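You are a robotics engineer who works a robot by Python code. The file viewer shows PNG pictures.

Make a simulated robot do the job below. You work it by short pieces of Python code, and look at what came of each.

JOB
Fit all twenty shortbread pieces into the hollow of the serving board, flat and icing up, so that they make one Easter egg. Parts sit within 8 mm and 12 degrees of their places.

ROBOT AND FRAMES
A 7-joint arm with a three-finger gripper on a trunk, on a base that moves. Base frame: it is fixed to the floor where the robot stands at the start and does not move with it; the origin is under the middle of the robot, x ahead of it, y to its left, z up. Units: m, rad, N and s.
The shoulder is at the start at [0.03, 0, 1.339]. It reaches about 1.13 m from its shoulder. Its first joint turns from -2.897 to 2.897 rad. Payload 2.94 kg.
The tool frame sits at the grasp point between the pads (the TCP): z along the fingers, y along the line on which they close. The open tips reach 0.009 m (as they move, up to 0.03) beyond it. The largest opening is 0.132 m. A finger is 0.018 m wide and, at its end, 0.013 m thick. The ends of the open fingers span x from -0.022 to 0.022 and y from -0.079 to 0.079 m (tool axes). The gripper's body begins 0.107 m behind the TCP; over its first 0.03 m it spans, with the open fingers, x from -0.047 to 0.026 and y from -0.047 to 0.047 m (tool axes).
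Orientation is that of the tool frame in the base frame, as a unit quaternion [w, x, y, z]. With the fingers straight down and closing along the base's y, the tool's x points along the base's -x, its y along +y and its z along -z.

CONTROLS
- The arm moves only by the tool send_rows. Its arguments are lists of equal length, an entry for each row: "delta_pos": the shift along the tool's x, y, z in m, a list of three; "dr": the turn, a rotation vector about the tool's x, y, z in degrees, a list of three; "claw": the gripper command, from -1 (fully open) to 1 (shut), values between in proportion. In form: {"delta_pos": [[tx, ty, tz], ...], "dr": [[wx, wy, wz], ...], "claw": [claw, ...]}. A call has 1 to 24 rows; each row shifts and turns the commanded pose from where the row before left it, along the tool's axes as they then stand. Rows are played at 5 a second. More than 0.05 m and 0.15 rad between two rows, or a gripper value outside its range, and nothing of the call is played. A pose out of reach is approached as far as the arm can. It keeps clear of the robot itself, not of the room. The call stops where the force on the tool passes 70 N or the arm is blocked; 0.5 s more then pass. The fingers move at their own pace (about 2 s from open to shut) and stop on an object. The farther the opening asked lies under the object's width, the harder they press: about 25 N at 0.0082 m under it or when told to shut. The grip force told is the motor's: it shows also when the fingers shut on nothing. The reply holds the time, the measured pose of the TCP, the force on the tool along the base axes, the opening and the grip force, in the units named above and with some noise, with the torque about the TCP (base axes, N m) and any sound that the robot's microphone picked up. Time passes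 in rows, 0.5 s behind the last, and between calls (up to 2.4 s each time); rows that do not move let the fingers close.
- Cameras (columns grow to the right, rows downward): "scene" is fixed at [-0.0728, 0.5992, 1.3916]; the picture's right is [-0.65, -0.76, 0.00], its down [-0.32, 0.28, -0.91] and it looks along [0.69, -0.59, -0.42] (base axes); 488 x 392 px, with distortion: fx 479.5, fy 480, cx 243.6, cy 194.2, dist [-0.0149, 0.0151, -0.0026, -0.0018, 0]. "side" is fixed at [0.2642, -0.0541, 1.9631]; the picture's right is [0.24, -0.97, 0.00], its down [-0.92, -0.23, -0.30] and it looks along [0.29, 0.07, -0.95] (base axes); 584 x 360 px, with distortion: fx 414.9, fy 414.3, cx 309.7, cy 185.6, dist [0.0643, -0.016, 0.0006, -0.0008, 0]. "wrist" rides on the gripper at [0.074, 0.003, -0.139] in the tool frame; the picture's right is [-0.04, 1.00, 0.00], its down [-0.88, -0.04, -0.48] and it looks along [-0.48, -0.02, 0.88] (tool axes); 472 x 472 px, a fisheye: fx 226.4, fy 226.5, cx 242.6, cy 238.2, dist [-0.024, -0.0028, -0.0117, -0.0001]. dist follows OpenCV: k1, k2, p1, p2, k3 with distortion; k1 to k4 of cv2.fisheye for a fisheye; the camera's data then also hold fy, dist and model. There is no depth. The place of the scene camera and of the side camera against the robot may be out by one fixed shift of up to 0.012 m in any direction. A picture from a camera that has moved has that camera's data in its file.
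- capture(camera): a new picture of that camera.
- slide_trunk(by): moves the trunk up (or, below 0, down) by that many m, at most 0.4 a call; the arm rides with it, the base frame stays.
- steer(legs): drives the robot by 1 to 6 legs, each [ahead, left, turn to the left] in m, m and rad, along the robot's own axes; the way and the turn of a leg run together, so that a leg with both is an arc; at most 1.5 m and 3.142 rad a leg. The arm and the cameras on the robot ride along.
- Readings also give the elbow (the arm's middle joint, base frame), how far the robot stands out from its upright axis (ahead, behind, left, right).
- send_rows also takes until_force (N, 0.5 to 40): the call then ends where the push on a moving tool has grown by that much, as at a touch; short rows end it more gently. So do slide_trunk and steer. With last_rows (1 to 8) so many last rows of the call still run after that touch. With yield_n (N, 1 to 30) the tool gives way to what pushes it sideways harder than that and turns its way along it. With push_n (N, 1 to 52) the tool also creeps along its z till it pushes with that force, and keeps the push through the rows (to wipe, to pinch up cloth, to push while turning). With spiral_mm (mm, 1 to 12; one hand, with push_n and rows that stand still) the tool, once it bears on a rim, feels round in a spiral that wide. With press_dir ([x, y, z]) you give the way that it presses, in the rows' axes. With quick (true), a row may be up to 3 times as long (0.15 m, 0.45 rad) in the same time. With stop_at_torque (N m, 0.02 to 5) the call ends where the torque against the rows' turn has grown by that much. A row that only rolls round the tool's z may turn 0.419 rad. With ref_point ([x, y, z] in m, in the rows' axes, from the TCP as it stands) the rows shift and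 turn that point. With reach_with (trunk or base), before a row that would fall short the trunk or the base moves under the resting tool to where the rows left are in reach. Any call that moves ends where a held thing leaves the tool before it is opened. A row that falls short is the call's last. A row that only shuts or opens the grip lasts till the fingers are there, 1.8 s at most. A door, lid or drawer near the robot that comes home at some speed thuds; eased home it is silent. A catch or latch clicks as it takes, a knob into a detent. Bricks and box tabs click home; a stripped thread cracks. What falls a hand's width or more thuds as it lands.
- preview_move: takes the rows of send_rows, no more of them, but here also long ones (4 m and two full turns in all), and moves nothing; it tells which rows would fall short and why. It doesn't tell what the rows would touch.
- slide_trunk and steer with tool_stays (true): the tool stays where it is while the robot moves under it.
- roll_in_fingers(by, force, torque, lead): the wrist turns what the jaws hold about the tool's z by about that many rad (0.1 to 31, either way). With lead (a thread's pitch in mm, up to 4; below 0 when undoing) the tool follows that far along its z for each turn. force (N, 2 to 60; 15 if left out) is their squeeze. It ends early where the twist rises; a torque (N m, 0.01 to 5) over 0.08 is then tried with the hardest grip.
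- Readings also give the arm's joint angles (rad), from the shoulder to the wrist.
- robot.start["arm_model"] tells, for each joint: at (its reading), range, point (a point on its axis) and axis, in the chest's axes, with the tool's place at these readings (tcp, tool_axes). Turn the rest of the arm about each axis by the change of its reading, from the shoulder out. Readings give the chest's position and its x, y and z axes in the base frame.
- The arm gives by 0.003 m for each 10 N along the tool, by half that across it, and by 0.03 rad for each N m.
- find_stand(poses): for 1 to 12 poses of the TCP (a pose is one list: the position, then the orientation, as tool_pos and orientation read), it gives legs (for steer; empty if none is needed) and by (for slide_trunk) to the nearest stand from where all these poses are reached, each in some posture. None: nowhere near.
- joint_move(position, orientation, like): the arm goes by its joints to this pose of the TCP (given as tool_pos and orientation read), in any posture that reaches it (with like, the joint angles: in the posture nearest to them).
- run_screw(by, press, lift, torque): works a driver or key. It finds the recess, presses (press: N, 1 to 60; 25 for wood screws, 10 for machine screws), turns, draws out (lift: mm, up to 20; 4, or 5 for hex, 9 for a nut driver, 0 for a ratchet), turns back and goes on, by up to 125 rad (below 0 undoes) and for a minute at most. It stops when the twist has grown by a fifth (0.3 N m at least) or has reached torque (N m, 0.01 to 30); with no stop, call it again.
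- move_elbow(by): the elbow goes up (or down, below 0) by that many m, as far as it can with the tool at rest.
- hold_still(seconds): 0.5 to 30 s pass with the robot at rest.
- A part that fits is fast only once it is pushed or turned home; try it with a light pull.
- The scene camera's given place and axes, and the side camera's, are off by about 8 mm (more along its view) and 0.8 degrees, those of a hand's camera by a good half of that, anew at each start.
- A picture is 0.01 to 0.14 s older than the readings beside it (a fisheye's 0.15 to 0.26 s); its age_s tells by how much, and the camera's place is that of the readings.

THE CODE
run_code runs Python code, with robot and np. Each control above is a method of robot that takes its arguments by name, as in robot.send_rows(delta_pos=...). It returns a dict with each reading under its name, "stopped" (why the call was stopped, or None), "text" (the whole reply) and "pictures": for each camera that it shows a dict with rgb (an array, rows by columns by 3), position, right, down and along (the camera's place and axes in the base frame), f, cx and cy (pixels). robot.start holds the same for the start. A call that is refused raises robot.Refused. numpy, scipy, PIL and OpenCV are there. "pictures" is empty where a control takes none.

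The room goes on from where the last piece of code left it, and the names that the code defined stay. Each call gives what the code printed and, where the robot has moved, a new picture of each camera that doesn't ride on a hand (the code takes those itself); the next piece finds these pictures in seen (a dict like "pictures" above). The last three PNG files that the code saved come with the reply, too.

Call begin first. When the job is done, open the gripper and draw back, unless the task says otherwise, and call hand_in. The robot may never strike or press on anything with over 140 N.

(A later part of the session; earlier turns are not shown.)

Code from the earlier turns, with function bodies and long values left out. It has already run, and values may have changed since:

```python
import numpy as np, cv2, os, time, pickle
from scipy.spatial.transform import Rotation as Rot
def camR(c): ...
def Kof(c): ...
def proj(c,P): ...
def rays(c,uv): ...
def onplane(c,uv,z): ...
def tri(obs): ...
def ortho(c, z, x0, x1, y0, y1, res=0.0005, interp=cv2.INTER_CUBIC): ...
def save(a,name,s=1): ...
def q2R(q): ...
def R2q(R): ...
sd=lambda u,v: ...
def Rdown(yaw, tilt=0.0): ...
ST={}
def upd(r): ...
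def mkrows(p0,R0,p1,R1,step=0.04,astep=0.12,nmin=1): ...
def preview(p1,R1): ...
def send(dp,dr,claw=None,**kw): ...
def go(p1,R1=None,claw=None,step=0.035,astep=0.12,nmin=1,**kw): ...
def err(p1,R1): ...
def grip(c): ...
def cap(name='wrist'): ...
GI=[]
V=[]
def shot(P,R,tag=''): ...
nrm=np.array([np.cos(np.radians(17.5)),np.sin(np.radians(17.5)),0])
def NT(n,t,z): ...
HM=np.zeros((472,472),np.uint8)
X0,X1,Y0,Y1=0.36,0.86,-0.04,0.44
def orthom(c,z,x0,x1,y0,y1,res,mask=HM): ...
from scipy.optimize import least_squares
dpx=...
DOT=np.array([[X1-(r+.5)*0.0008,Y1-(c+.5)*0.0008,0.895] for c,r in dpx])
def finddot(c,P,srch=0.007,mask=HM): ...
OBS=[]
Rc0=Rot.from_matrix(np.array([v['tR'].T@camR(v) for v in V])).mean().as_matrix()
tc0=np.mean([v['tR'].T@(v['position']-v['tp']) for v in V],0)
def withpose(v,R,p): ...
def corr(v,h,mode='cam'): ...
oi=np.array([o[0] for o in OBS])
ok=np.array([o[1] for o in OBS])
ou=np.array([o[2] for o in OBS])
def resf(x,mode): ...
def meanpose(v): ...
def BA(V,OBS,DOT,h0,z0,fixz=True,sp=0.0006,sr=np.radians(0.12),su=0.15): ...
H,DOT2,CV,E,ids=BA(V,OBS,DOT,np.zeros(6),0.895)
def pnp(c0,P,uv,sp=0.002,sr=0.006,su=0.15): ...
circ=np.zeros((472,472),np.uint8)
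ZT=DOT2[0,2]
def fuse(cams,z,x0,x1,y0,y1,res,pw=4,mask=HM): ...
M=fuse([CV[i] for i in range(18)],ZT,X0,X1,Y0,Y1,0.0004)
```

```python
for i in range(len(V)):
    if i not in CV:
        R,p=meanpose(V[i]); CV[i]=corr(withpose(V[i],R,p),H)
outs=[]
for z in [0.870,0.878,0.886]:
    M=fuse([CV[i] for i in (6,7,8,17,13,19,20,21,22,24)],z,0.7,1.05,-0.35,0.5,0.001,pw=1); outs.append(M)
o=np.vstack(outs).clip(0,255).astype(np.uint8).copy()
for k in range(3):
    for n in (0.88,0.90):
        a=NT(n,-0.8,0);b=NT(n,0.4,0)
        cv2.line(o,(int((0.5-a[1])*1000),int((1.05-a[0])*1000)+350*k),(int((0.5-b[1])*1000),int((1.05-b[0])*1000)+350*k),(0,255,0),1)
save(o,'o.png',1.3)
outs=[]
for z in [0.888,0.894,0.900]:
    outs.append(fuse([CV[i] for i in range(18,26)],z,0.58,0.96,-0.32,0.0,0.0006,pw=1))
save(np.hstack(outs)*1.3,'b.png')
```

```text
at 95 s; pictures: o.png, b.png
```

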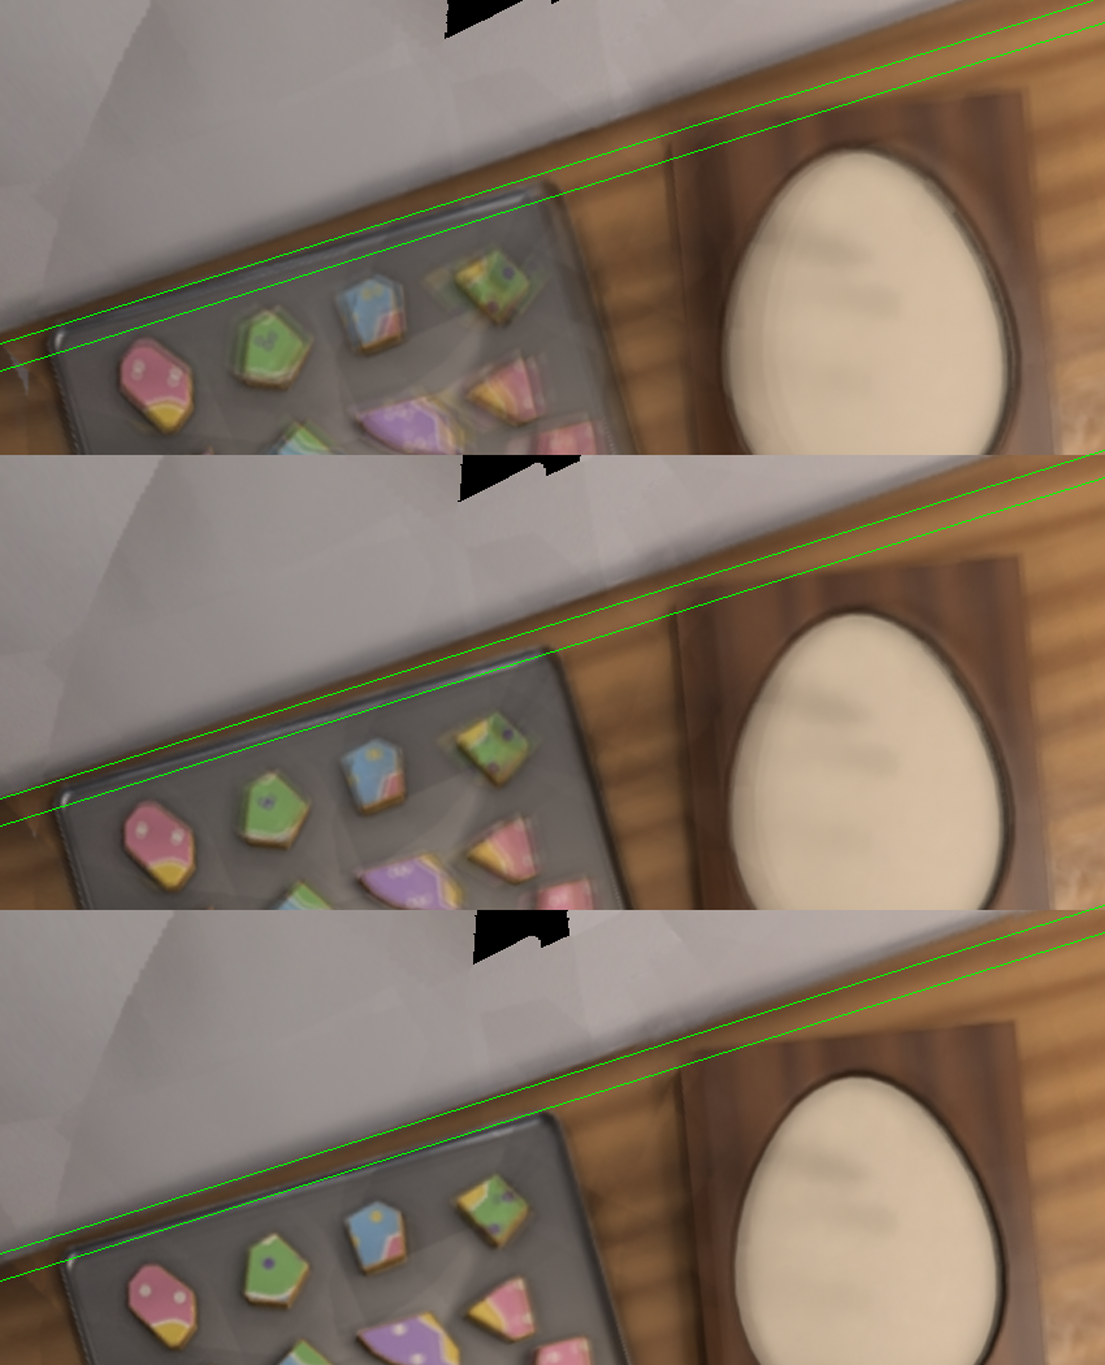

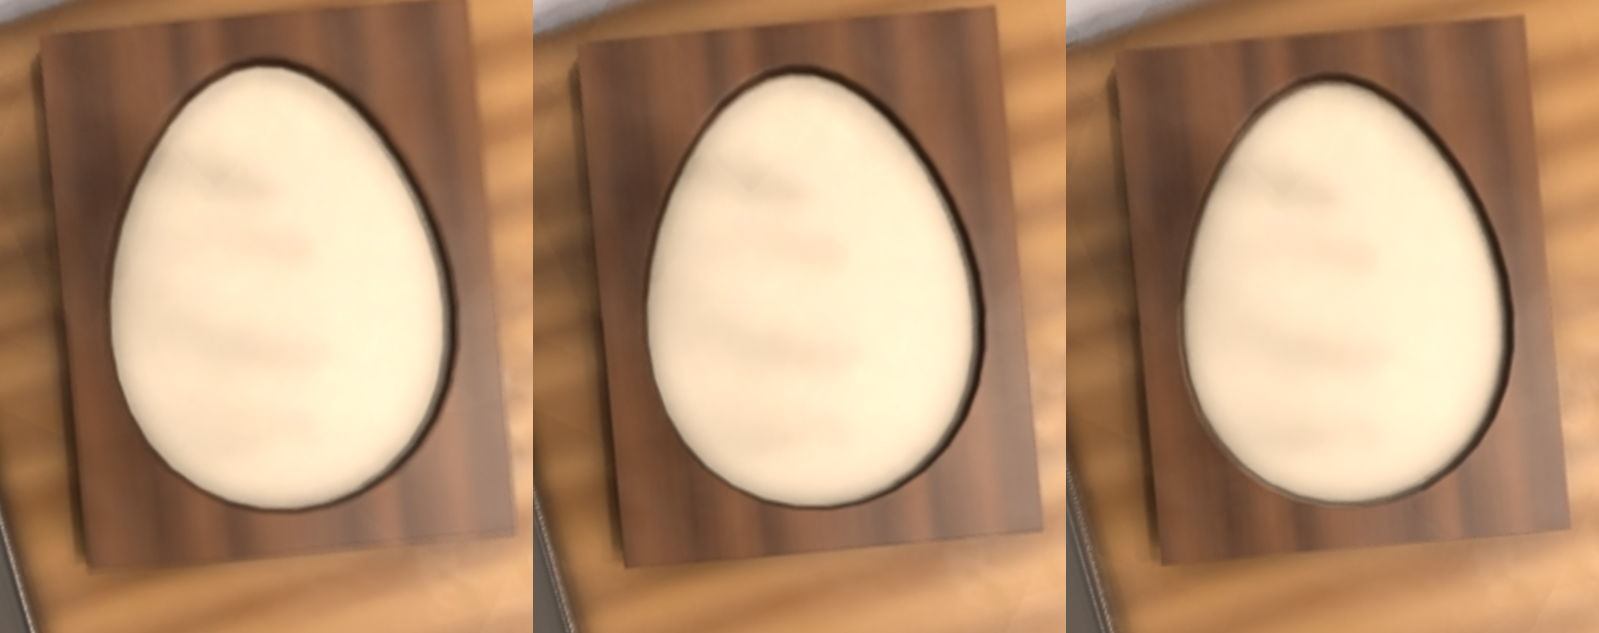

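```python
ppx=[(167,290),(385,225),(577,165),(800,110),(225,490),(440,425),(640,365),(820,300),(230,680),(495,640),(700,565),(930,435),(340,885),(555,820),(765,760),(970,700),(395,1080),(640,1060),(810,960),(1060,950)]
PC=np.array([[X1-(r+.5)*0.0004,Y1-(c+.5)*0.0004] for c,r in ppx])
print(np.round(PC@nrm[:2],3))
tcam=tc0+Rc0@H[:3]; print(tcam)
def shotq(P,R,tag=''):
    r=go(P,R); upd(robot.hold_still(seconds=0.5))
    w=cap(); w['tag']=tag; w['j']=ST['r']['joint angles']; V.append(w); return len(V)-1
def camover(xy,yaw,z):
    R=Rdown(yaw); o=R@tcam; return np.array([xy[0]-o[0],xy[1]-o[1],z]),R
CU={}
go([0.6,0.0,0.98],Rdown(17.5))
for k in [19,18,17,16,12,13,14,15,11,10,9,8,4,5,6,7]:
    P,R=camover(PC[k],17.5,0.928); CU[k]=shotq(P,R,'p%d'%k)
print(ST['r']['text'])
go(ST['p']+[-0.03,0,0.03])
grip(0)
for k in [3,2,1,0]:
    P,R=camover(PC[k]-0.008*nrm[:2],107.5,0.948)
    if k==3: go(NT(0.74,0,0.97),R)
    CU[k]=shotq(P,R,'p%d'%k)
print(ST['r']['text'])
pickle.dump(V,open('V.pkl','wb'))
save(np.vstack([np.hstack([V[CU[k]]['rgb'][50:210,160:320] for k in range(i,i+4)]) for i in range(0,20,4)]),'cu.png',2)
```

```text
[0.822 0.82  0.82  0.814 0.738 0.737 0.736 0.739 0.665 0.649 0.653 0.674
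 0.574 0.573 0.57  0.569 0.493 0.471 0.489 0.462]
[ 0.07331797  0.0079999  -0.13895218]
time_s: 126.7
tool_pos: [0.8107, 0.1257, 0.9286]
orientation: [-0.001, -0.151, 0.989, 0.0]
contact_force: [-0.4, -0.8, -0.2]
mean force: [-0.06, -0.14, 0.21]
wrist_torque: [0.02, -0.01, 0.01]
grip_width: 0.132
gripper_force: 0.0
joint angles: [-0.248, 0.826, 0.419, 1.031, 0.0, 0.86, -0.056]
elbow: [0.4707, 0.0424, 1.4404]
trunk travel left (down, up): [-0.319, 0.221]
robot x, y, heading: [0.064, -0.0546, 0.0]
stands out: [0.806, 0.298, 0.279, 0.273]
chest position: [0.0734, -0.0522, 1.2536]
chest axes: [[1.0, -0.0001, -0.0065], [0.0001, 1.0, -0.0023], [0.0065, 0.0023, 1.0]]
time_s: 139.2
tool_pos: [0.7213, 0.4445, 0.9488]
orientation: [0.002, 0.807, -0.591, 0.0]
contact_force: [-1.1, 0.3, 0.0]
mean force: [-0.19, 0.19, 0.22]
wrist_torque: [0.0, -0.05, 0.0]
grip_width: 0.0656
gripper_force: 0.0
joint angles: [-0.672, 1.007, 0.284, 0.808, 0.0, 1.037, -1.204]
elbow: [0.4219, 0.2027, 1.3971]
trunk travel left (down, up): [-0.319, 0.221]
robot x, y, heading: [0.064, -0.0546, 0.0]
stands out: [0.721, 0.298, 0.562, 0.273]
chest position: [0.0728, -0.0493, 1.2532]
chest axes: [[1.0, 0.0001, -0.0057], [-0.0002, 1.0, -0.0052], [0.0057, 0.0052, 1.0]]
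at 139 s; pictures: scene, side, cu.png
```

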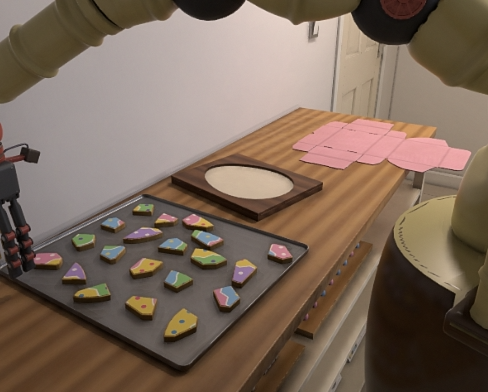

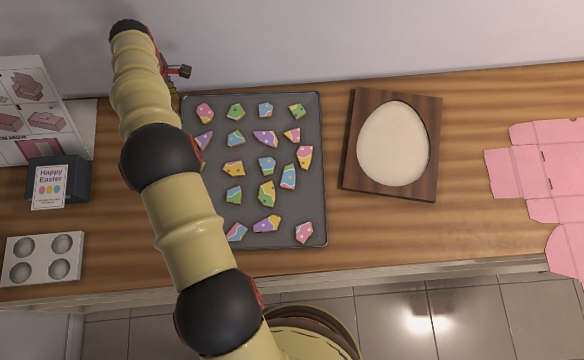

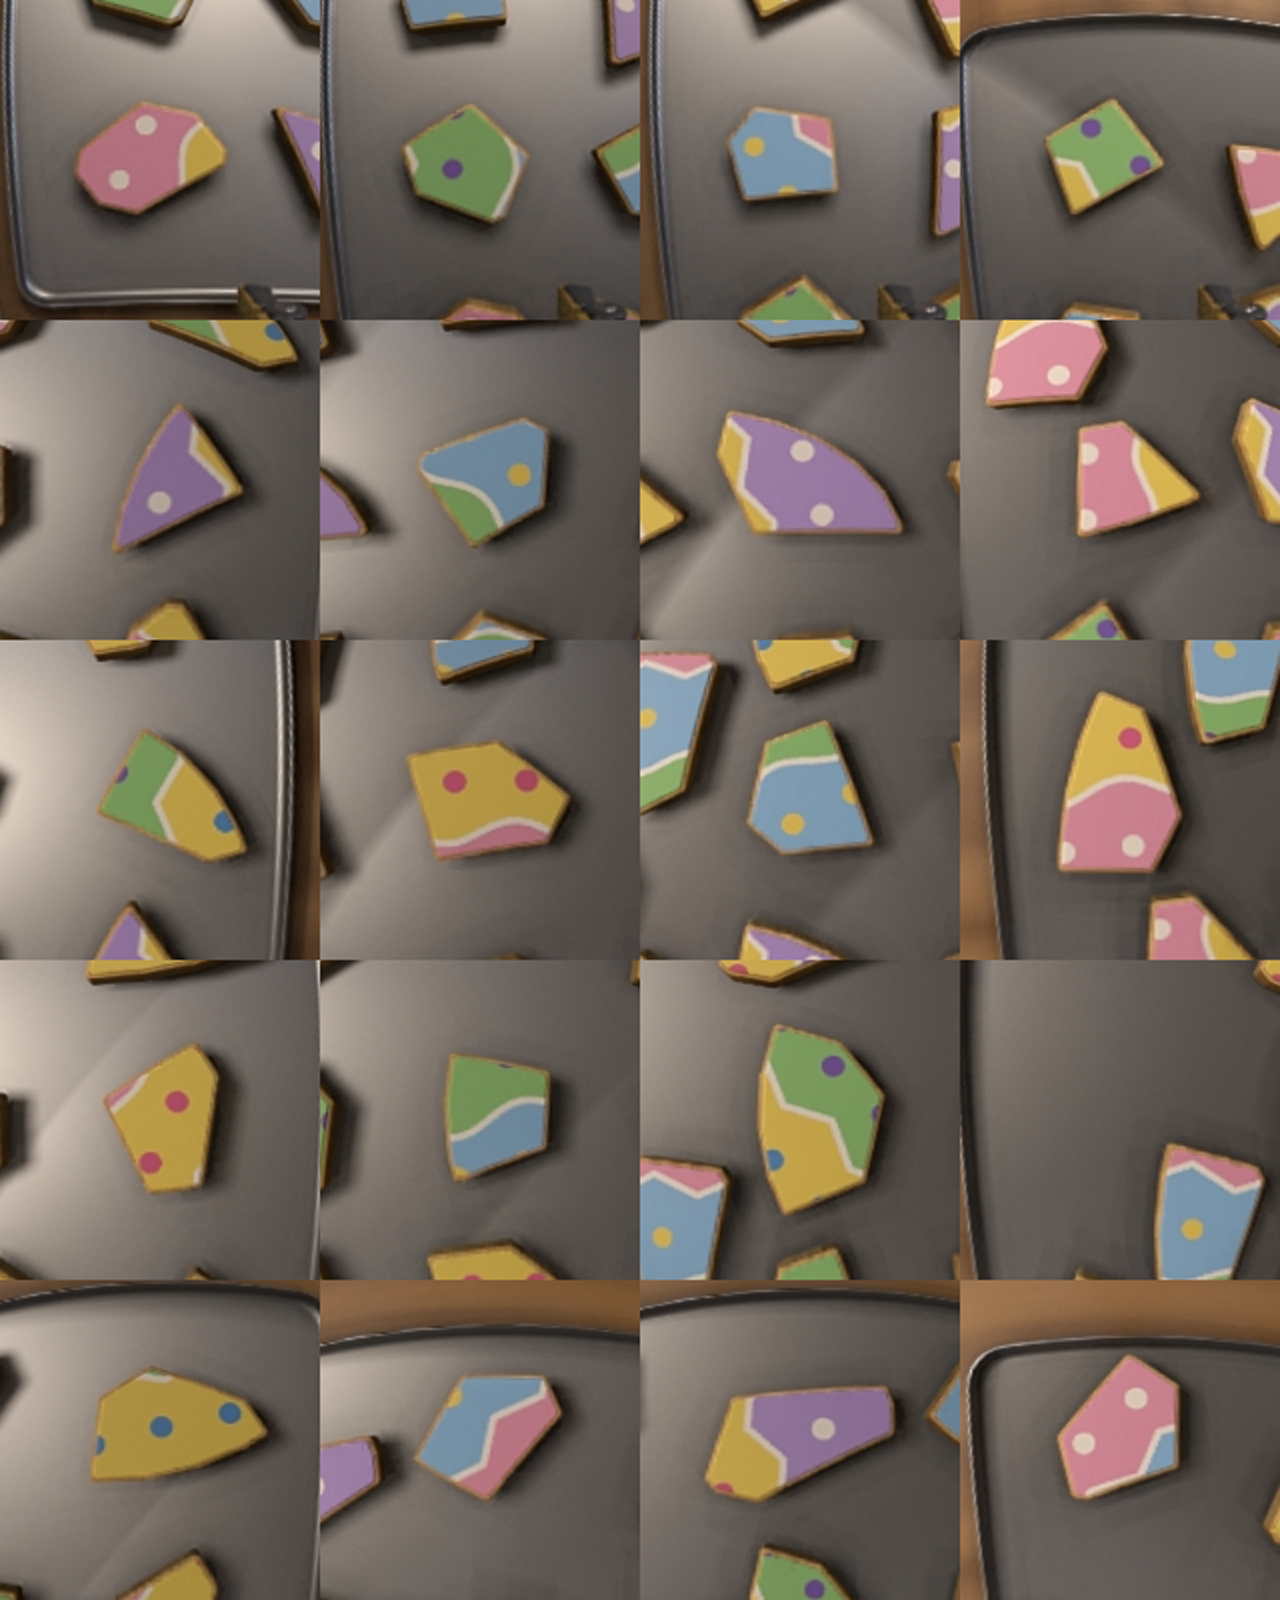

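```python
r=go(ST['p']+np.array([0,0,0.04])-0.03*nrm); print(r['text'])
for k in [19,18,17,16,12,13,14,15,11,10]:
    v=V[CU[k]]; print(k,v['tp'],v['j'],np.round(np.degrees(Rot.from_matrix(v['tR']@Rdown(17.5).T).as_rotvec()),2))
save(np.vstack([np.hstack([V[CU[k]]['rgb'] for k in ks]) for ks in ([19,18,17,16],[12,13,14,15])]),'cu.png',1)
```

```text
time_s: 140.0
tool_pos: [0.6956, 0.4336, 0.9885]
orientation: [0.0, 0.806, -0.592, -0.001]
contact_force: [0.1, -0.6, 0.0]
wrist_torque: [-0.01, -0.02, 0.01]
grip_width: 0.0656
gripper_force: 0.0
joint angles: [-0.684, 0.864, 0.33, 0.93, 0.0, 1.012, -1.19]
elbow: [0.4001, 0.1936, 1.4453]
joints allow a turn about the tool's z of: [4.189, -1.745]
trunk travel left (down, up): [-0.319, 0.221]
robot x, y, heading: [0.064, -0.0546, 0.0]
stands out: [0.694, 0.298, 0.553, 0.273]
chest position: [0.0708, -0.0491, 1.2549]
chest axes: [[1.0, 0.0, -0.0048], [0.0, 1.0, -0.0045], [0.0048, 0.0045, 1.0]]
19 [0.5527 0.0316 0.9276] [-0.185, 0.236, 0.742, 1.765, 0.007, 0.394, -0.129] [ 0.13 -0.1   0.11]
18 [0.5469 0.132  0.9288] [-0.389, 0.276, 0.723, 1.71, 0.005, 0.428, 0.079] [ 0.13 -0.1   0.11]
17 [0.5088 0.1975 0.9276] [-0.548, 0.271, 0.724, 1.717, -0.003, 0.422, 0.253] [-0.11 -0.02 -0.36]
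16 [0.5025 0.2965 0.9279] [-0.712, 0.368, 0.675, 1.59, 0.0, 0.503, 0.407] [-0.11 -0.02 -0.01]
12 [0.5772 0.3187 0.9289] [-0.66, 0.51, 0.599, 1.408, 0.0, 0.618, 0.354] [-0.11 -0.02 -0.01]
13 [0.6049 0.2327 0.9292] [-0.511, 0.461, 0.628, 1.471, 0.009, 0.576, 0.197] [0.21 0.15 0.11]
14 [0.6271 0.1473 0.9264] [-0.363, 0.429, 0.648, 1.511, 0.0, 0.545, 0.056] [ 0.03 -0.23  0.11]
15 [0.6504 0.0658 0.9282] [-0.213, 0.424, 0.648, 1.513, 0.002, 0.546, -0.094] [ 0.03 -0.23  0.11]
11 [0.758  0.0837 0.9252] [-0.204, 0.674, 0.513, 1.213, 0.0, 0.742, -0.098] [-0.17  0.32 -0.14]
10 [0.7078 0.1725 0.9322] [-0.353, 0.602, 0.546, 1.29, 0.009, 0.696, 0.044] [ 0.21  0.15 -0.36]
at 140 s; pictures: scene, side, cu.png
```

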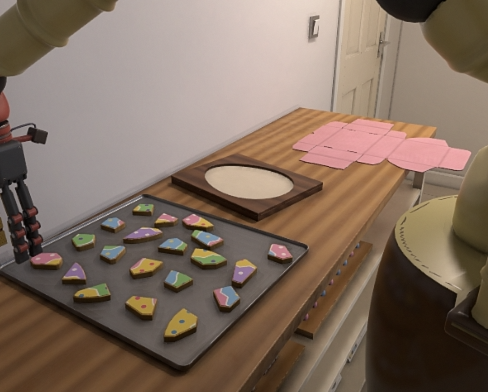

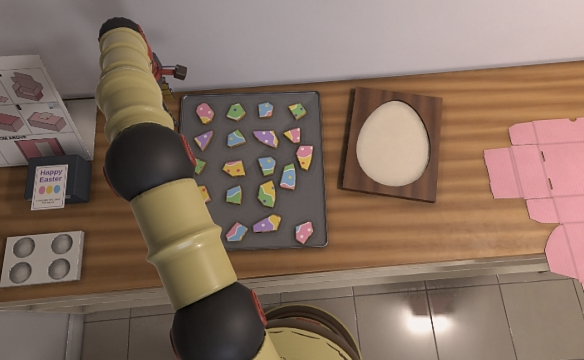

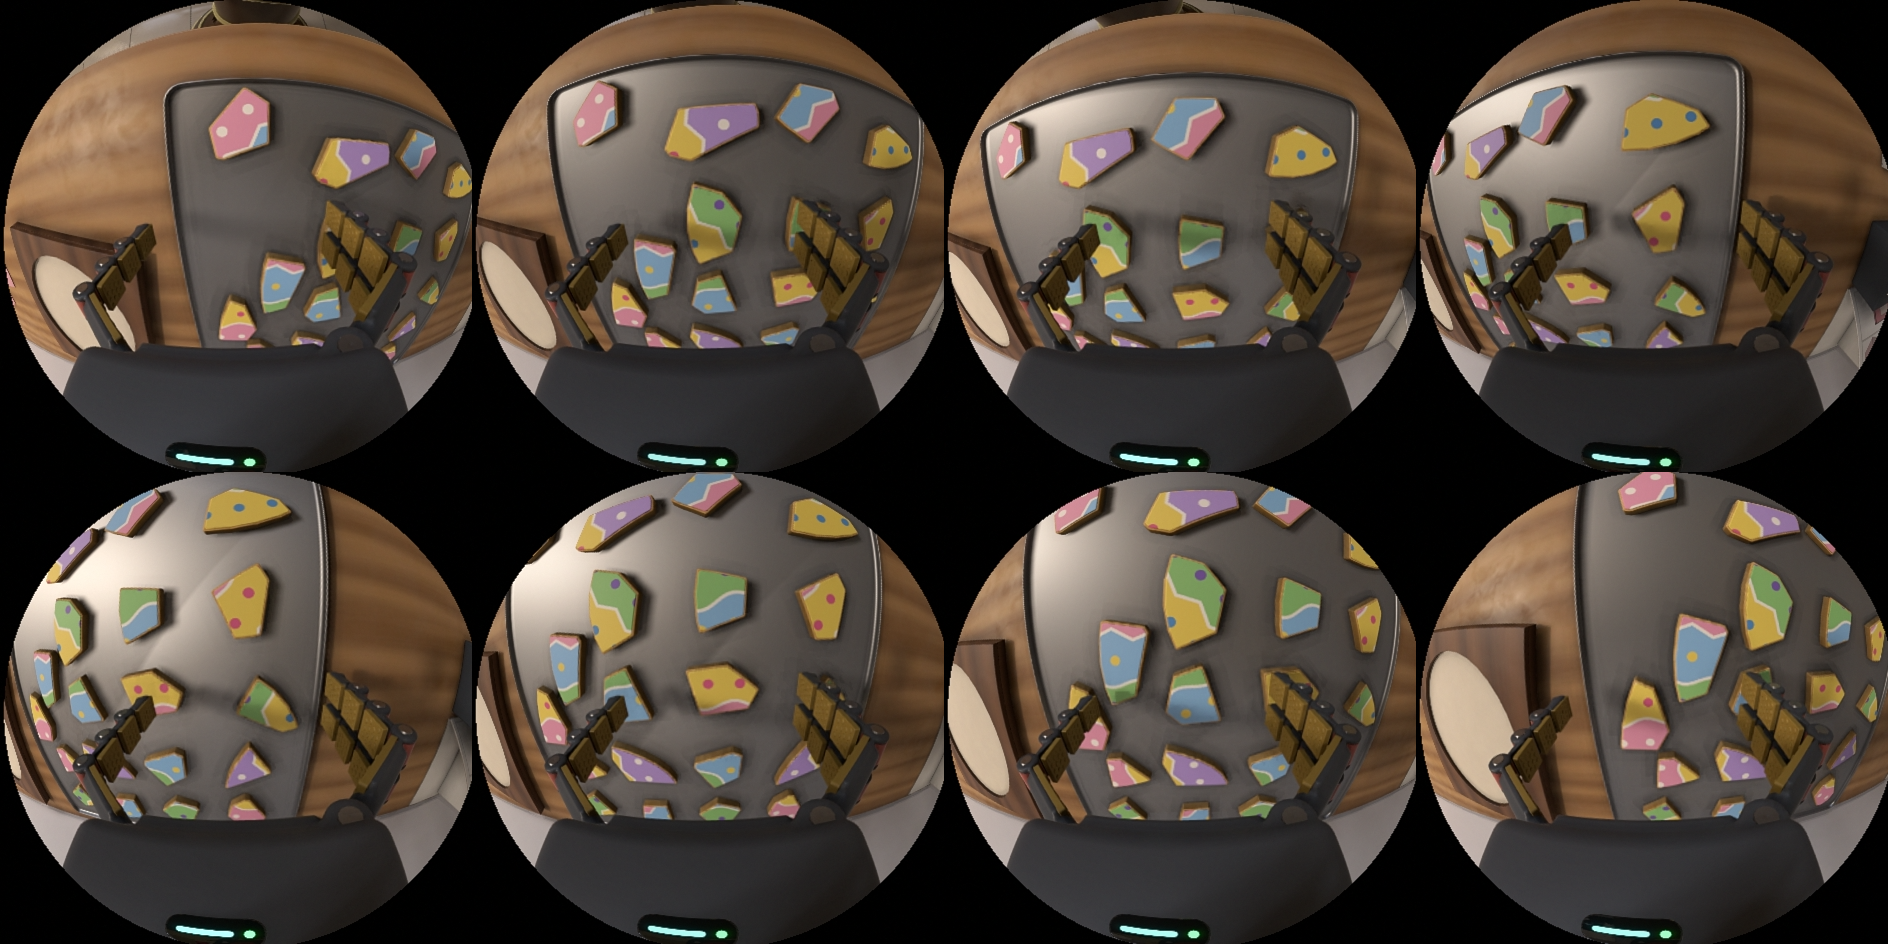

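```python
LOG=[]
KNOWN=set(['stopped','text','time_s','tool_pos','orientation','contact_force','wrist_torque','grip_width','gripper_force','joint angles','elbow','trunk travel left (down, up)','robot x, y, heading','stands out','chest position','chest axes','pictures','mean force',"joints allow a turn about the tool's z of"])
def upd(r):
    if 'tool_pos' in r:
        ST['p']=np.array(r['tool_pos']); ST['R']=q2R(r['orientation']); ST['r']=r
        LOG.append(r['text'])
        ex={k:r[k] for k in r if k not in KNOWN}
        if ex: print('  extra:',ex)
    return r
# picture above the moved piece
c=corr(V[CU[15]],H); PC[15]=onplane(c,[(1698-1416,655-472)],ZT)[0,:2]; print(PC[15])
DOTn=np.vstack([DOT2,onplane(c,[(1692-1416,657-472)],ZT)])
go(NT(0.70,0.1,0.99),Rdown(17.5)); grip(-1)
P,R=camover(PC[15],17.5,0.99); go(P,R)
P,R=camover(PC[15],17.5,0.94); CU[15]=shotq(P,R,'p15')
go(ST['p']+[0,0,0.05])
HM0=np.zeros((472,472),np.uint8); cv2.circle(HM0,(236,236),228,255,-1); HM0[185:]=0
for i in range(26,len(V)):
    v=V[i]
    if v['gw']<0.12: v['mask']=HM0
    R,p=meanpose(v); c=corr(withpose(v,R,p),H)
    for k,P in enumerate(DOTn):
        if k==16: continue
        o=finddot(c,P,0.004,v.get('mask',HM))
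        if o is not None: OBS.append((i,k,o[0]))
print(len(OBS))
H,DOT2,CV2,E,ids=BA(V,OBS,DOTn,H,ZT); CV.update(CV2); ZT=DOT2[0,2]
print(np.round((DOT2-DOTn)*1000,2).T)
```

```text
[0.61286772 0.0920343 ]
446
h [4.68501377 0.04681565 0.68944412] [ 0.38385044 -0.17253466 -0.16381894] z 0.8921414486316471 err 0.07364670355578498 0.1680052019915001 0.8014646389361298
sd [0.15709993 1.89508351 3.49473731] [0.02608246 0.02979031 0.03945124] 3.9749385464467064
[[-0.15 -0.02 -0.09 -0.11  0.   -0.13 -0.09 -0.09 -0.11 -0.08 -0.06 -0.07
  -0.06 -0.09 -0.15 -0.08 -0.12 -0.08 -0.1  -0.11 -0.14 -0.15 -0.1  -0.09
  -0.71]
 [-0.25 -0.16 -0.22 -0.23 -0.25 -0.13 -0.18 -0.19 -0.16 -0.19 -0.16 -0.13
  -0.12 -0.11 -0.02 -0.1  -0.13 -0.07 -0.07 -0.08 -0.11 -0.1  -0.04 -0.02
  -0.28]
 [-0.12 -0.12 -0.12 -0.12 -0.12 -0.12 -0.12 -0.12 -0.12 -0.12 -0.12 -0.12
  -0.12 -0.12 -0.12 -0.12 -0.12 -0.12 -0.12 -0.12 -0.12 -0.12 -0.12 -0.12
  -0.12]]
at 150 s; pictures: scene, side
```

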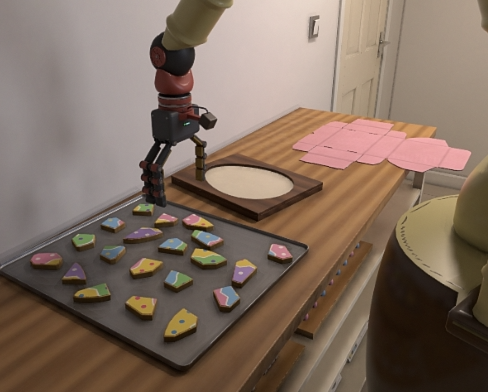

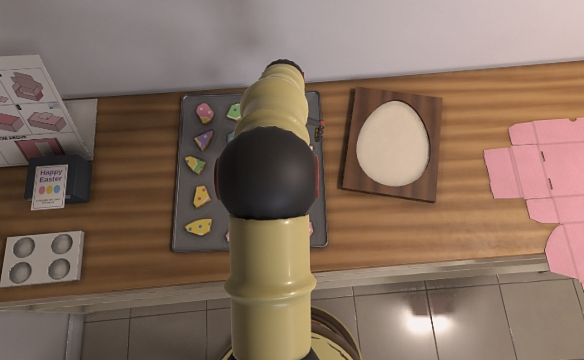

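```python
RES=0.0002; HW=0.05
PATCH={}; HULL={}
def p2w(c,r,ctr,hw=HW,res=RES): return np.stack([ctr[0]+hw-(r+.5)*res,ctr[1]+hw-(c+.5)*res],-1)
def w2p(P,ctr,hw=HW,res=RES):
    P=np.asarray(P); return np.stack([(ctr[1]+hw-P[...,1])/res-.5,(ctr[0]+hw-P[...,0])/res-.5],-1)
tiles=[]
for k in range(20):
    c=CV[CU[k]]; ct=PC[k]
    im=ortho(c,ZT,ct[0]-HW,ct[0]+HW,ct[1]-HW,ct[1]+HW,RES); PATCH[k]=im
    lab=cv2.cvtColor(im,cv2.COLOR_RGB2LAB).astype(np.float32)
    ch=np.hypot(lab[...,1]-131,lab[...,2]-132)
    m=((ch>14)|(lab[...,0]>185)).astype(np.uint8)
    m=cv2.morphologyEx(m,cv2.MORPH_CLOSE,np.ones((9,9)))
    m=cv2.morphologyEx(m,cv2.MORPH_OPEN,np.ones((3,3)))
    n,l,st,cen=cv2.connectedComponentsWithStats(m)
    j=np.bincount(l[200:300,200:300].ravel()*1,minlength=n)[1:].argmax()+1
    cnt=max(cv2.findContours((l==j).astype(np.uint8),cv2.RETR_EXTERNAL,cv2.CHAIN_APPROX_NONE)[0],key=len)
    h=cv2.convexHull(cnt); ap=cv2.approxPolyDP(h,4.5,True)[:,0]
    HULL[k]=ap
    t=im.copy(); cv2.polylines(t,[ap],True,(0,255,0),1)
    for a,p in enumerate(ap): cv2.putText(t,str(a),tuple(int(q) for q in p),0,0.6,(255,255,255),2)
    cv2.putText(t,'#%d'%k,(55,75),0,0.8,(0,255,255),2); tiles.append(t[40:460,40:460])
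save(np.vstack([np.hstack(tiles[i:i+4]) for i in (0,4,8)]),'a.png')
save(np.vstack([np.hstack(tiles[i:i+4]) for i in (12,16)]),'b.png')
```

```text
at 150 s; pictures: a.png, b.png
```

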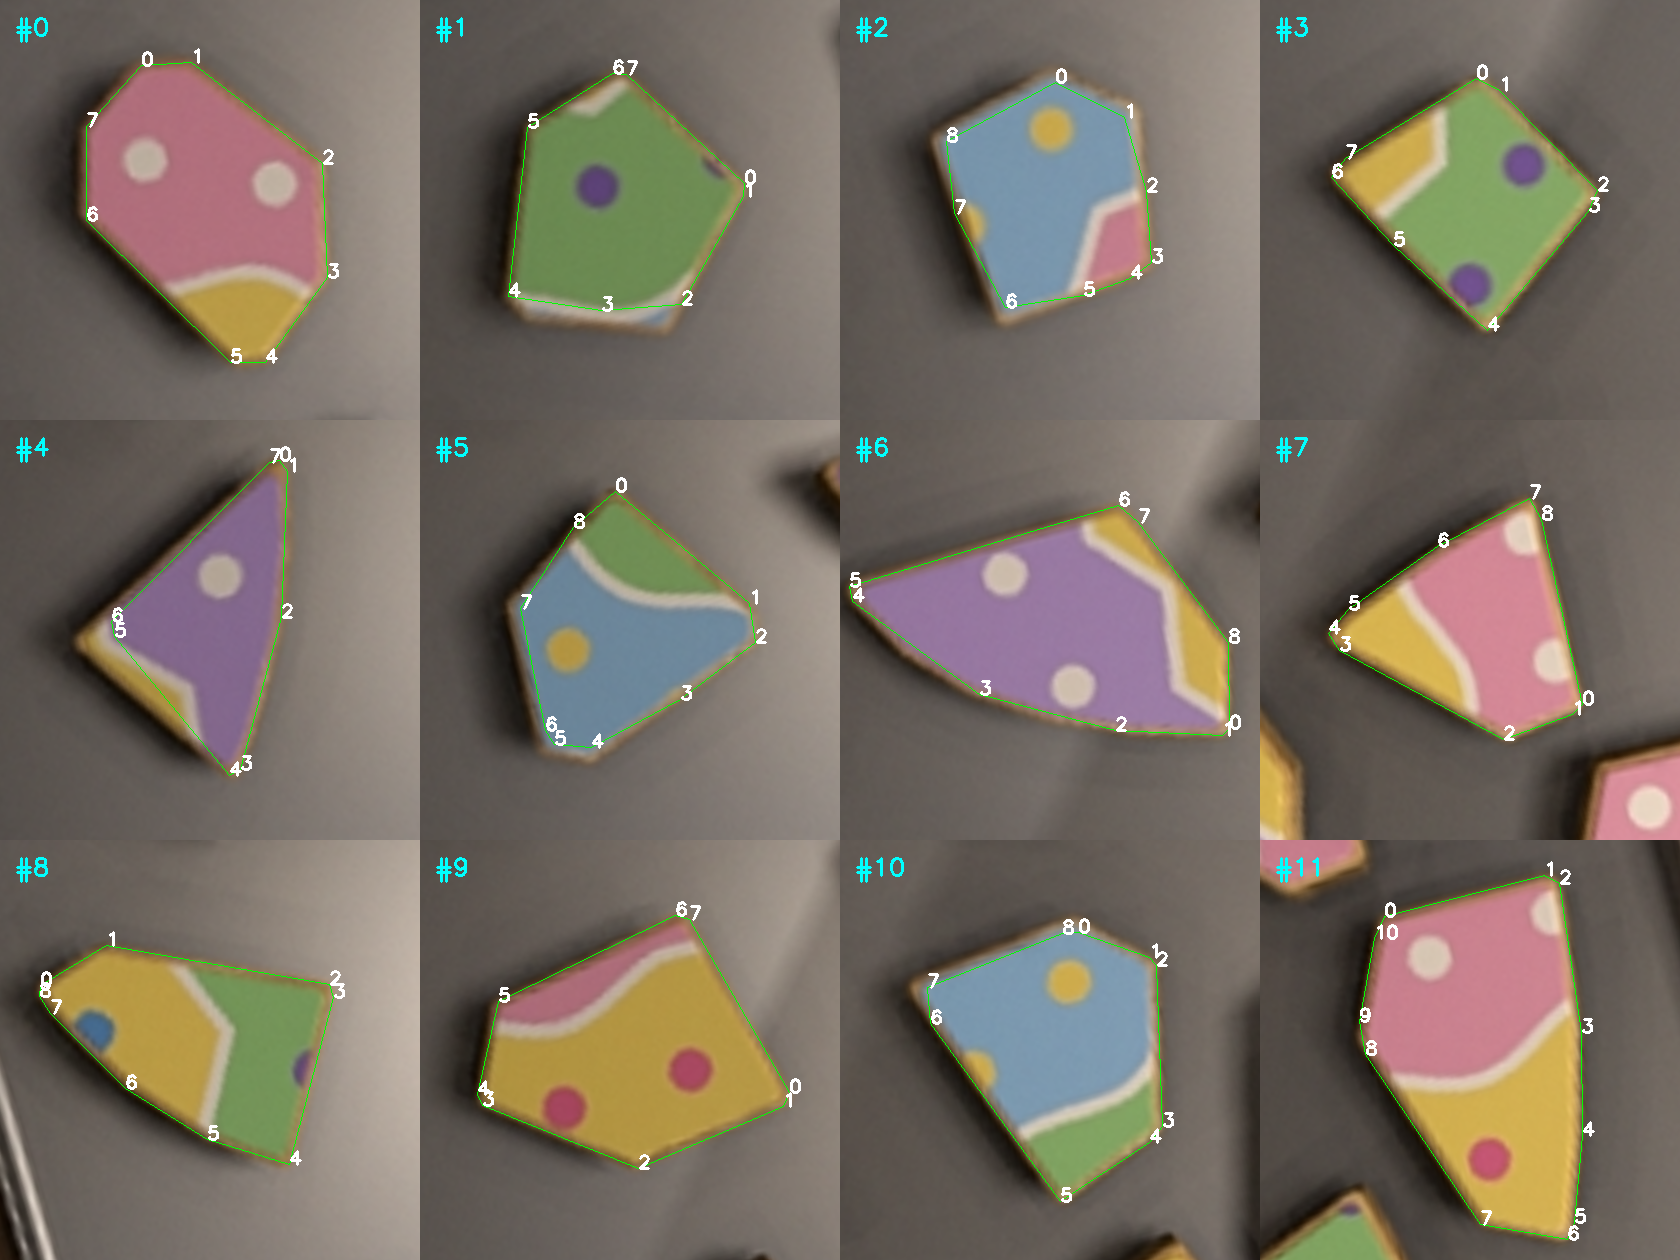

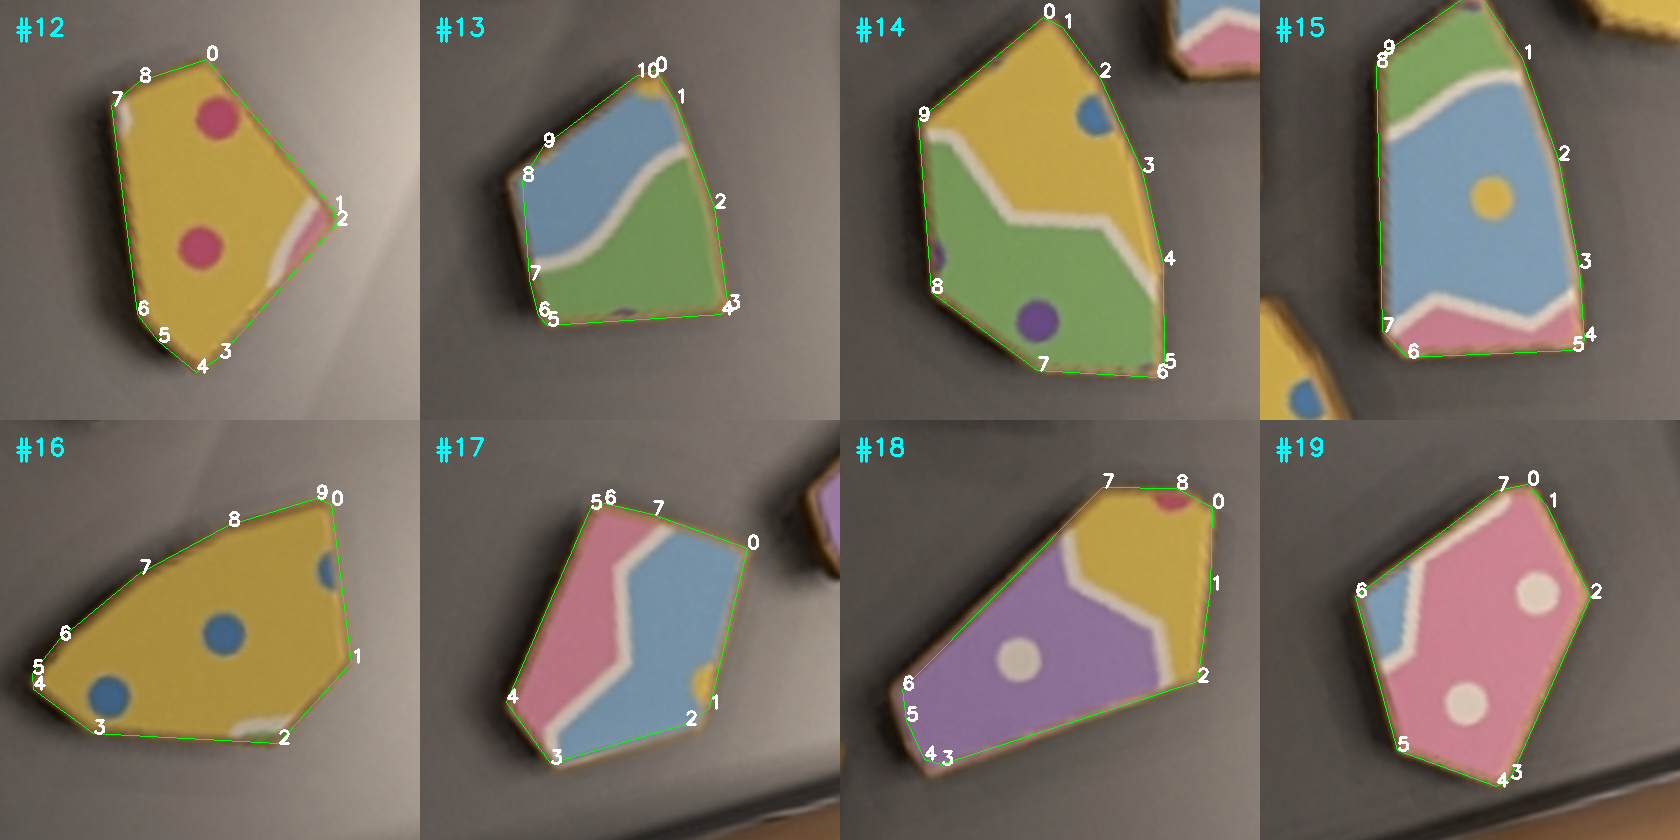

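```python
from scipy.special import erf
from scipy.ndimage import map_coordinates
MAN={0:[(145,63),(193,62),(324,162),(328,277),(268,362),(232,362),(84,218),(85,125)],
1:[(202,70),(326,187),(252,332),(105,320),(87,298),(107,127)],
2:[(218,69),(297,105),(313,265),(163,326),(92,135)],
3:[(221,75),(340,192),(230,333),(70,175)],
4:[(284,32),(288,115),(281,195),(263,275),(235,358),(75,222)],
5:[(197,70),(332,183),(335,220),(175,343),(123,330),(87,183)],
6:[(282,84),(389,220),(388,317),(281,311),(210,297),(141,274),(65,235),(2,169)],
7:[(273,77),(323,288),(245,320),(67,217)],
8:[(107,105),(336,145),(290,325),(210,300),(127,248),(75,200),(36,150)],
9:[(263,72),(373,260),(220,328),(57,262),(80,160)],
10:[(235,75),(318,115),(322,290),(222,362),(68,147)],
11:[(125,75),(298,32),(320,190),(324,293),(312,400),(222,385),(98,198)],
12:[(208,60),(340,217),(198,374),(139,315),(111,102)],
13:[(235,65),(270,135),(295,207),(309,314),(123,326),(87,178)],
14:[(207,15),(262,75),(304,170),(324,262),(324,377),(198,371),(91,292),(79,120)],
15:[(218,-8),(263,57),(300,158),(320,266),(324,349),(147,357),(123,333),(117,60)],
16:[(330,75),(352,241),(280,324),(95,314),(28,263),(62,217),(142,152),(232,103)],
17:[(177,80),(330,127),(283,308),(133,350),(87,283)],
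18:[(264,67),(340,67),(374,87),(359,261),(90,358),(50,270)],
19:[(270,63),(332,176),(243,368),(138,330),(95,176),(240,70)]}
CURVE={4:[0,1,2,3],6:[2,3,4,5,6],8:[2,3,4,5],11:[1,2,3],13:[0,1,2],14:[0,1,2,3],15:[0,1,2,3],16:[4,5,6,7]}
def parea(P): return 0.5*np.sum(P[:,0]*np.roll(P[:,1],-1)-np.roll(P[:,0],-1)*P[:,1])
def pcen(P):
    c=P[:,0]*np.roll(P[:,1],-1)-np.roll(P[:,0],-1)*P[:,1]
    return ((P+np.roll(P,-1,0))*c[:,None]).sum(0)/(3*c.sum())
def samp(c,P):
    uv=proj(c,P); return np.stack([map_coordinates(c['rgb'][...,i].astype(float),[uv[...,1],uv[...,0]],order=3,mode='nearest') for i in range(3)],-1)
ds=np.arange(-3.0,2.21,0.2)
Phi=lambda x:0.5*(1+erf(x/np.sqrt(2)))
def profiles(c,P,z):
    out=[]; sg=np.sign(parea(P)); pts=[]
    for i in range(len(P)):
        a,b=P[i],P[(i+1)%len(P)]; L=np.linalg.norm(b-a); t=(b-a)/L; n=sg*np.array([t[1],-t[0]])
        m=min(0.0025,L*0.3); ns=max(1,int(round((L-2*m)/0.007))); ed=np.linspace(m,L-m,ns+1)
        for j in range(ns):
            s=np.linspace(ed[j],ed[j+1],12); Q=a+s[:,None,None]*t+ds[None,:,None]*1e-3*n
            pts.append(np.concatenate([Q,np.full(Q.shape[:2]+(1,),z)],-1)); out.append([i,a+s.mean()*t,n,None])
    S=samp(c,np.array(pts)).mean(1)
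    for o,s in zip(out,S): o[3]=s
    return out
def fitprof(pr,bc,w,sig):
    best=None; E=np.arange(-1.6,1.3,0.04); cs=[]
    for e in E:
        o=Phi((ds-e)/sig); i=1-Phi((ds-e+w)/sig); b=1-o-i
        A=np.stack([i,o,o*(ds-e)],1); Y=pr-b[:,None]*bc
        x,res,_,_=np.linalg.lstsq(A,Y,rcond=None); r=((A@x-Y)**2).sum()
        bg=x[1]; r+=3*((bg[0]-1.09*bg[1])**2+(bg[2]-0.93*bg[1])**2)
        cs.append(r)
    j=int(np.argmin(cs)); return E[j],cs[j]
POLY={k:p2w(np.array(MAN[k])[:,0]+40.,np.array(MAN[k])[:,1]+40.,PC[k]) for k in range(20)}
PR={k:profiles(CV[CU[k]],POLY[k],ZT) for k in range(20)}
sub=[p for k in (2,5,10,13,17,19,7) for p in PR[k]][::3]
for w in (0.8,1.0,1.3):
  for sig in (0.4,0.5,0.6):
    print(w,sig,[round(np.median([fitprof(p[3],np.array(bc),w,sig)[1] for p in sub])) for bc in [(140,100,60),(160,115,70),(180,130,80)]])
```

```text
0.8 0.4 [4152, 3597, 3711]
0.8 0.5 [3249, 2826, 2726]
0.8 0.6 [2661, 2334, 2192]
1.0 0.4 [4194, 3643, 5103]
1.0 0.5 [3120, 2654, 3271]
1.0 0.6 [2468, 1959, 2263]
1.3 0.4 [4309, 4140, 6513]
1.3 0.5 [3365, 2969, 4891]
1.3 0.6 [2461, 2570, 3624]
at 150 s; pictures: none, as the robot has not moved
```

```python
for w in (0.8,1.0,1.2,1.4):
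  for sig in (0.6,0.7,0.8):
    print(w,sig,[round(np.median([fitprof(p[3],np.array(bc),w,sig)[1] for p in sub[::2]])) for bc in [(145,100,55),(160,115,70),(170,120,60),(185,130,70)]])
np.set_printoptions(linewidth=200,suppress=True)
print(ds.round(1))
for p in PR[10][::3]: print(p[0]); print(p[3].T.round().astype(int))
```

```text
0.8 0.6 [2363, 2856, 2442, 3103]
0.8 0.7 [2105, 2466, 1809, 1880]
0.8 0.8 [2139, 2209, 2176, 1708]
1.0 0.6 [2438, 2127, 2952, 3583]
1.0 0.7 [2156, 1724, 1802, 2439]
1.0 0.8 [2001, 1838, 1623, 1553]
1.2 0.6 [2717, 2340, 3125, 3678]
1.2 0.7 [2351, 1767, 2770, 2525]
1.2 0.8 [2018, 1643, 1950, 2018]
1.4 0.6 [3201, 2843, 4521, 5422]
1.4 0.7 [2695, 1953, 3650, 3902]
1.4 0.8 [2373, 1506, 2723, 2727]
[-3.  -2.8 -2.6 -2.4 -2.2 -2.  -1.8 -1.6 -1.4 -1.2 -1.  -0.8 -0.6 -0.4 -0.2  0.   0.2  0.4  0.6  0.8  1.   1.2  1.4  1.6  1.8  2.   2.2]
0
[[134 136 138 140 143 145 147 147 146 142 136 127 119 110 103  98  94  92  91  91  90  90  90  90  90  91  91]
 [150 148 146 144 142 140 137 134 129 123 116 108 100  92  87  83  82  81  81  82  82  83  83  83  83  84  84]
 [161 156 149 143 136 130 123 116 109 102  94  86  78  73  69  68  68  70  71  73  75  76  77  78  78  78  79]]
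1
[[136 142 149 156 162 168 172 174 175 173 169 163 154 143 132 122 114 108 105 103 102 102 102 102 102 103 103]
 [158 160 163 166 167 167 166 163 158 153 146 138 129 119 109 101  95  91  90  90  91  92  93  94  95  96  96]
 [175 175 174 173 169 164 157 149 140 130 121 111 101  92  84  79  75  74  75  78  80  83  86  87  89  90  90]]
2
[[133 135 138 142 146 151 156 161 165 169 171 171 167 160 150 138 126 116 108 103 101 101 102 103 103 104 104]
 [162 162 163 164 164 165 165 164 164 163 161 158 151 142 131 119 108  99  93  90  89  90  92  94  95  96  97]
 [ 97  98  98  99 100 101 102 103 104 105 106 106 104  99  92  85  79  74  72  72  75  78  82  85  88  89  91]]
3
[[128 128 129 130 131 132 131 130 128 126 126 126 127 127 126 122 116 106  95  83  72  62  56  51  49  49  49]
 [162 161 161 161 161 159 156 151 145 139 133 128 124 120 115 108 100  89  78  67  56  48  43  41  40  41  42]
 [ 97  97  97  97  97  96  94  90  85  81  77  75  73  72  70  67  62  56  49  41  35  31  29  29  31  33  36]]
3
[[149 151 153 154 155 155 154 151 148 146 144 142 142 140 137 129 118 103  87  70  55  43  34  29  26  26  26]
 [159 159 159 159 158 156 152 147 141 136 131 127 124 120 115 108  97  83  67  53  40  30  23  20  18  19  20]
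 [146 144 143 141 139 135 129 122 115 107 101  96  92  88  83  76  67  55  42  30  20  13   9   8   9  11  14]]
3
[[123 124 125 125 125 125 124 122 122 122 123 124 124 121 116 107  95  83  70  58  49  42  37  35  35  35  36]
 [150 150 149 147 144 141 136 130 125 121 117 114 110 105  97  88  76  64  52  42  35  29  27  26  27  28  30]
 [170 169 167 164 159 152 144 135 125 117 109 101  94  86  76  66  54  42  32  24  19  16  15  17  19  21  24]]
4
[[123 124 125 126 126 126 124 123 122 122 123 124 123 121 116 109 100  92  85  78  73  69  67  66  66  67  67]
 [151 151 150 149 147 143 138 132 126 122 118 114 110 104  97  89  81  73  67  61  58  56  56  56  57  59  61]
 [172 171 169 167 162 156 147 138 128 119 111 103  95  87  78  69  60  53  48  45  43  43  45  47  50  53  55]]
at 150 s; pictures: none, as the robot has not moved
```

```python
def fitprof2(pr,w=1.1,sig=0.72):
    E=np.arange(-1.6,1.5,0.05); best=(1e18,0)
    for e in E:
        o=Phi((ds-e)/sig); i=1-Phi((ds-e+w)/sig); b=1-o-i
        A=np.stack([i,o,o*(ds-e)],1); Pi=np.linalg.pinv(A)
        for sc in (0.8,0.9,1.0,1.1,1.2):
            Y=pr-b[:,None]*np.array([165,118,68])*sc; x=Pi@Y; bg=x[1]
            r=((A@x-Y)**2).sum()+3*((bg[0]-1.12*bg[1])**2+(bg[2]-0.92*bg[1])**2)+8000*(sc-1)**2
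            if r<best[0]: best=(r,e)
    return best[1]
def refine(P,pr,curve):
    lines=[]
    for i in range(len(P)):
        a,b=P[i],P[(i+1)%len(P)]; L=np.linalg.norm(b-a); t=(b-a)/L
        q=[p for p in pr if p[0]==i]; n=q[0][2]
        s=np.array([(p[1]-a)@t-L/2 for p in q]); e=np.array([fitprof2(p[3]) for p in q])*1e-3
        sl=(s@(e-e.mean()))/(s@s+2e-5); lines.append((e.mean()-sl*L/2,e.mean()+sl*L/2,n))
    Q=[]
    for i in range(len(P)):
        l0=lines[i-1]; l1=lines[i]; A=np.array([l0[2],l1[2]]); b=np.array([l0[1],l1[0]])
        Q.append(P[i]+np.linalg.solve(A.T@A+0.02*np.eye(2),A.T@b))
    return np.array(Q)
for it in range(2):
    for k in range(20):
        POLY[k]=refine(POLY[k],profiles(CV[CU[k]],POLY[k],ZT),CURVE.get(k,[]))
tiles=[]
for k in range(20):
    t=PATCH[k].copy(); ap=w2p(POLY[k],PC[k])
    cv2.polylines(t,[np.round(ap*16).astype(np.int32)],True,(0,255,0),1,cv2.LINE_AA,4)
    for a,p in enumerate(ap): cv2.putText(t,str(a),tuple(int(q) for q in p),0,0.6,(255,255,255),1)
    cv2.putText(t,'#%d'%k,(35,55),0,0.8,(0,255,255),2); tiles.append(t[25:465,30:460])
    print(k,round(abs(parea(POLY[k]))*1e6),np.round(np.linalg.norm(np.roll(POLY[k],-1,0)-POLY[k],axis=1)*1000,1))
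print(sum(abs(parea(POLY[k])) for k in range(20))*1e6, sum(np.linalg.norm(np.roll(POLY[k],-1,0)-POLY[k],axis=1).sum() for k in range(20)))
save(np.vstack([np.hstack(tiles[i:i+4]) for i in (0,4,8)]),'a.png')
save(np.vstack([np.hstack(tiles[i:i+4]) for i in (12,16)]),'b.png')
save(np.hstack([ortho(CV[i],0.890,0.62,0.94,-0.29,-0.03,0.0004) for i in (20,22)])*1.2,'c.png')
```

```text
0 2049 [ 9.8 33.1 23.9 21.   6.4 42.3 18.1 17.5]
1 1731 [33.5 33.3 29.   5.9 34.6 22.2]
2 1566 [19.  32.4 32.6 41.  28. ]
3 1450 [34.  37.1 45.7 36.7]
4 1406 [17.1 16.6 16.8 17.  43.  57.2]
5 1628 [37.5  6.2 41.8  9.9 30.2 32.1]
6 2272 [34.8 19.  21.9 15.4 14.7 16.3 19.5 59.2]
7 1398 [44.7 17.4 43.8 52.1]
8 1589 [47.2 38.1 15.8 19.9 15.7 12.6 16.2]
9 1968 [43.5 34.4 34.3 21.  41.5]
10 1807 [18.9 34.5 25.3 53.7 36.1]
11 2388 [36.9 30.3 22.1 22.1 18.4 44.9 24.6]
12 1726 [42.4 42.  16.2 45.5 20.7]
13 1577 [14.5 16.9 21.  37.6 30.6 37.8]
14 2578 [15.6 20.9 20.2 21.9 25.5 26.3 35.  33.8]
15 2360 [16.4 22.9 21.9 15.5 36.4  5.8 55.9 24.8]
16 2066 [34.  21.6 37.8 15.7 10.8 21.  19.2 21.9]
17 1731 [32.9 38.7 30.1 16.6 45.4]
18 2228 [16.3  7.5 34.8 59.2 19.1 59.2]
19 1813 [25.2 43.1 22.2 33.2 36.2  6.6]
37330.249985936855 3.4611668024182682
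at 150 s; pictures: a.png, b.png, c.png
```

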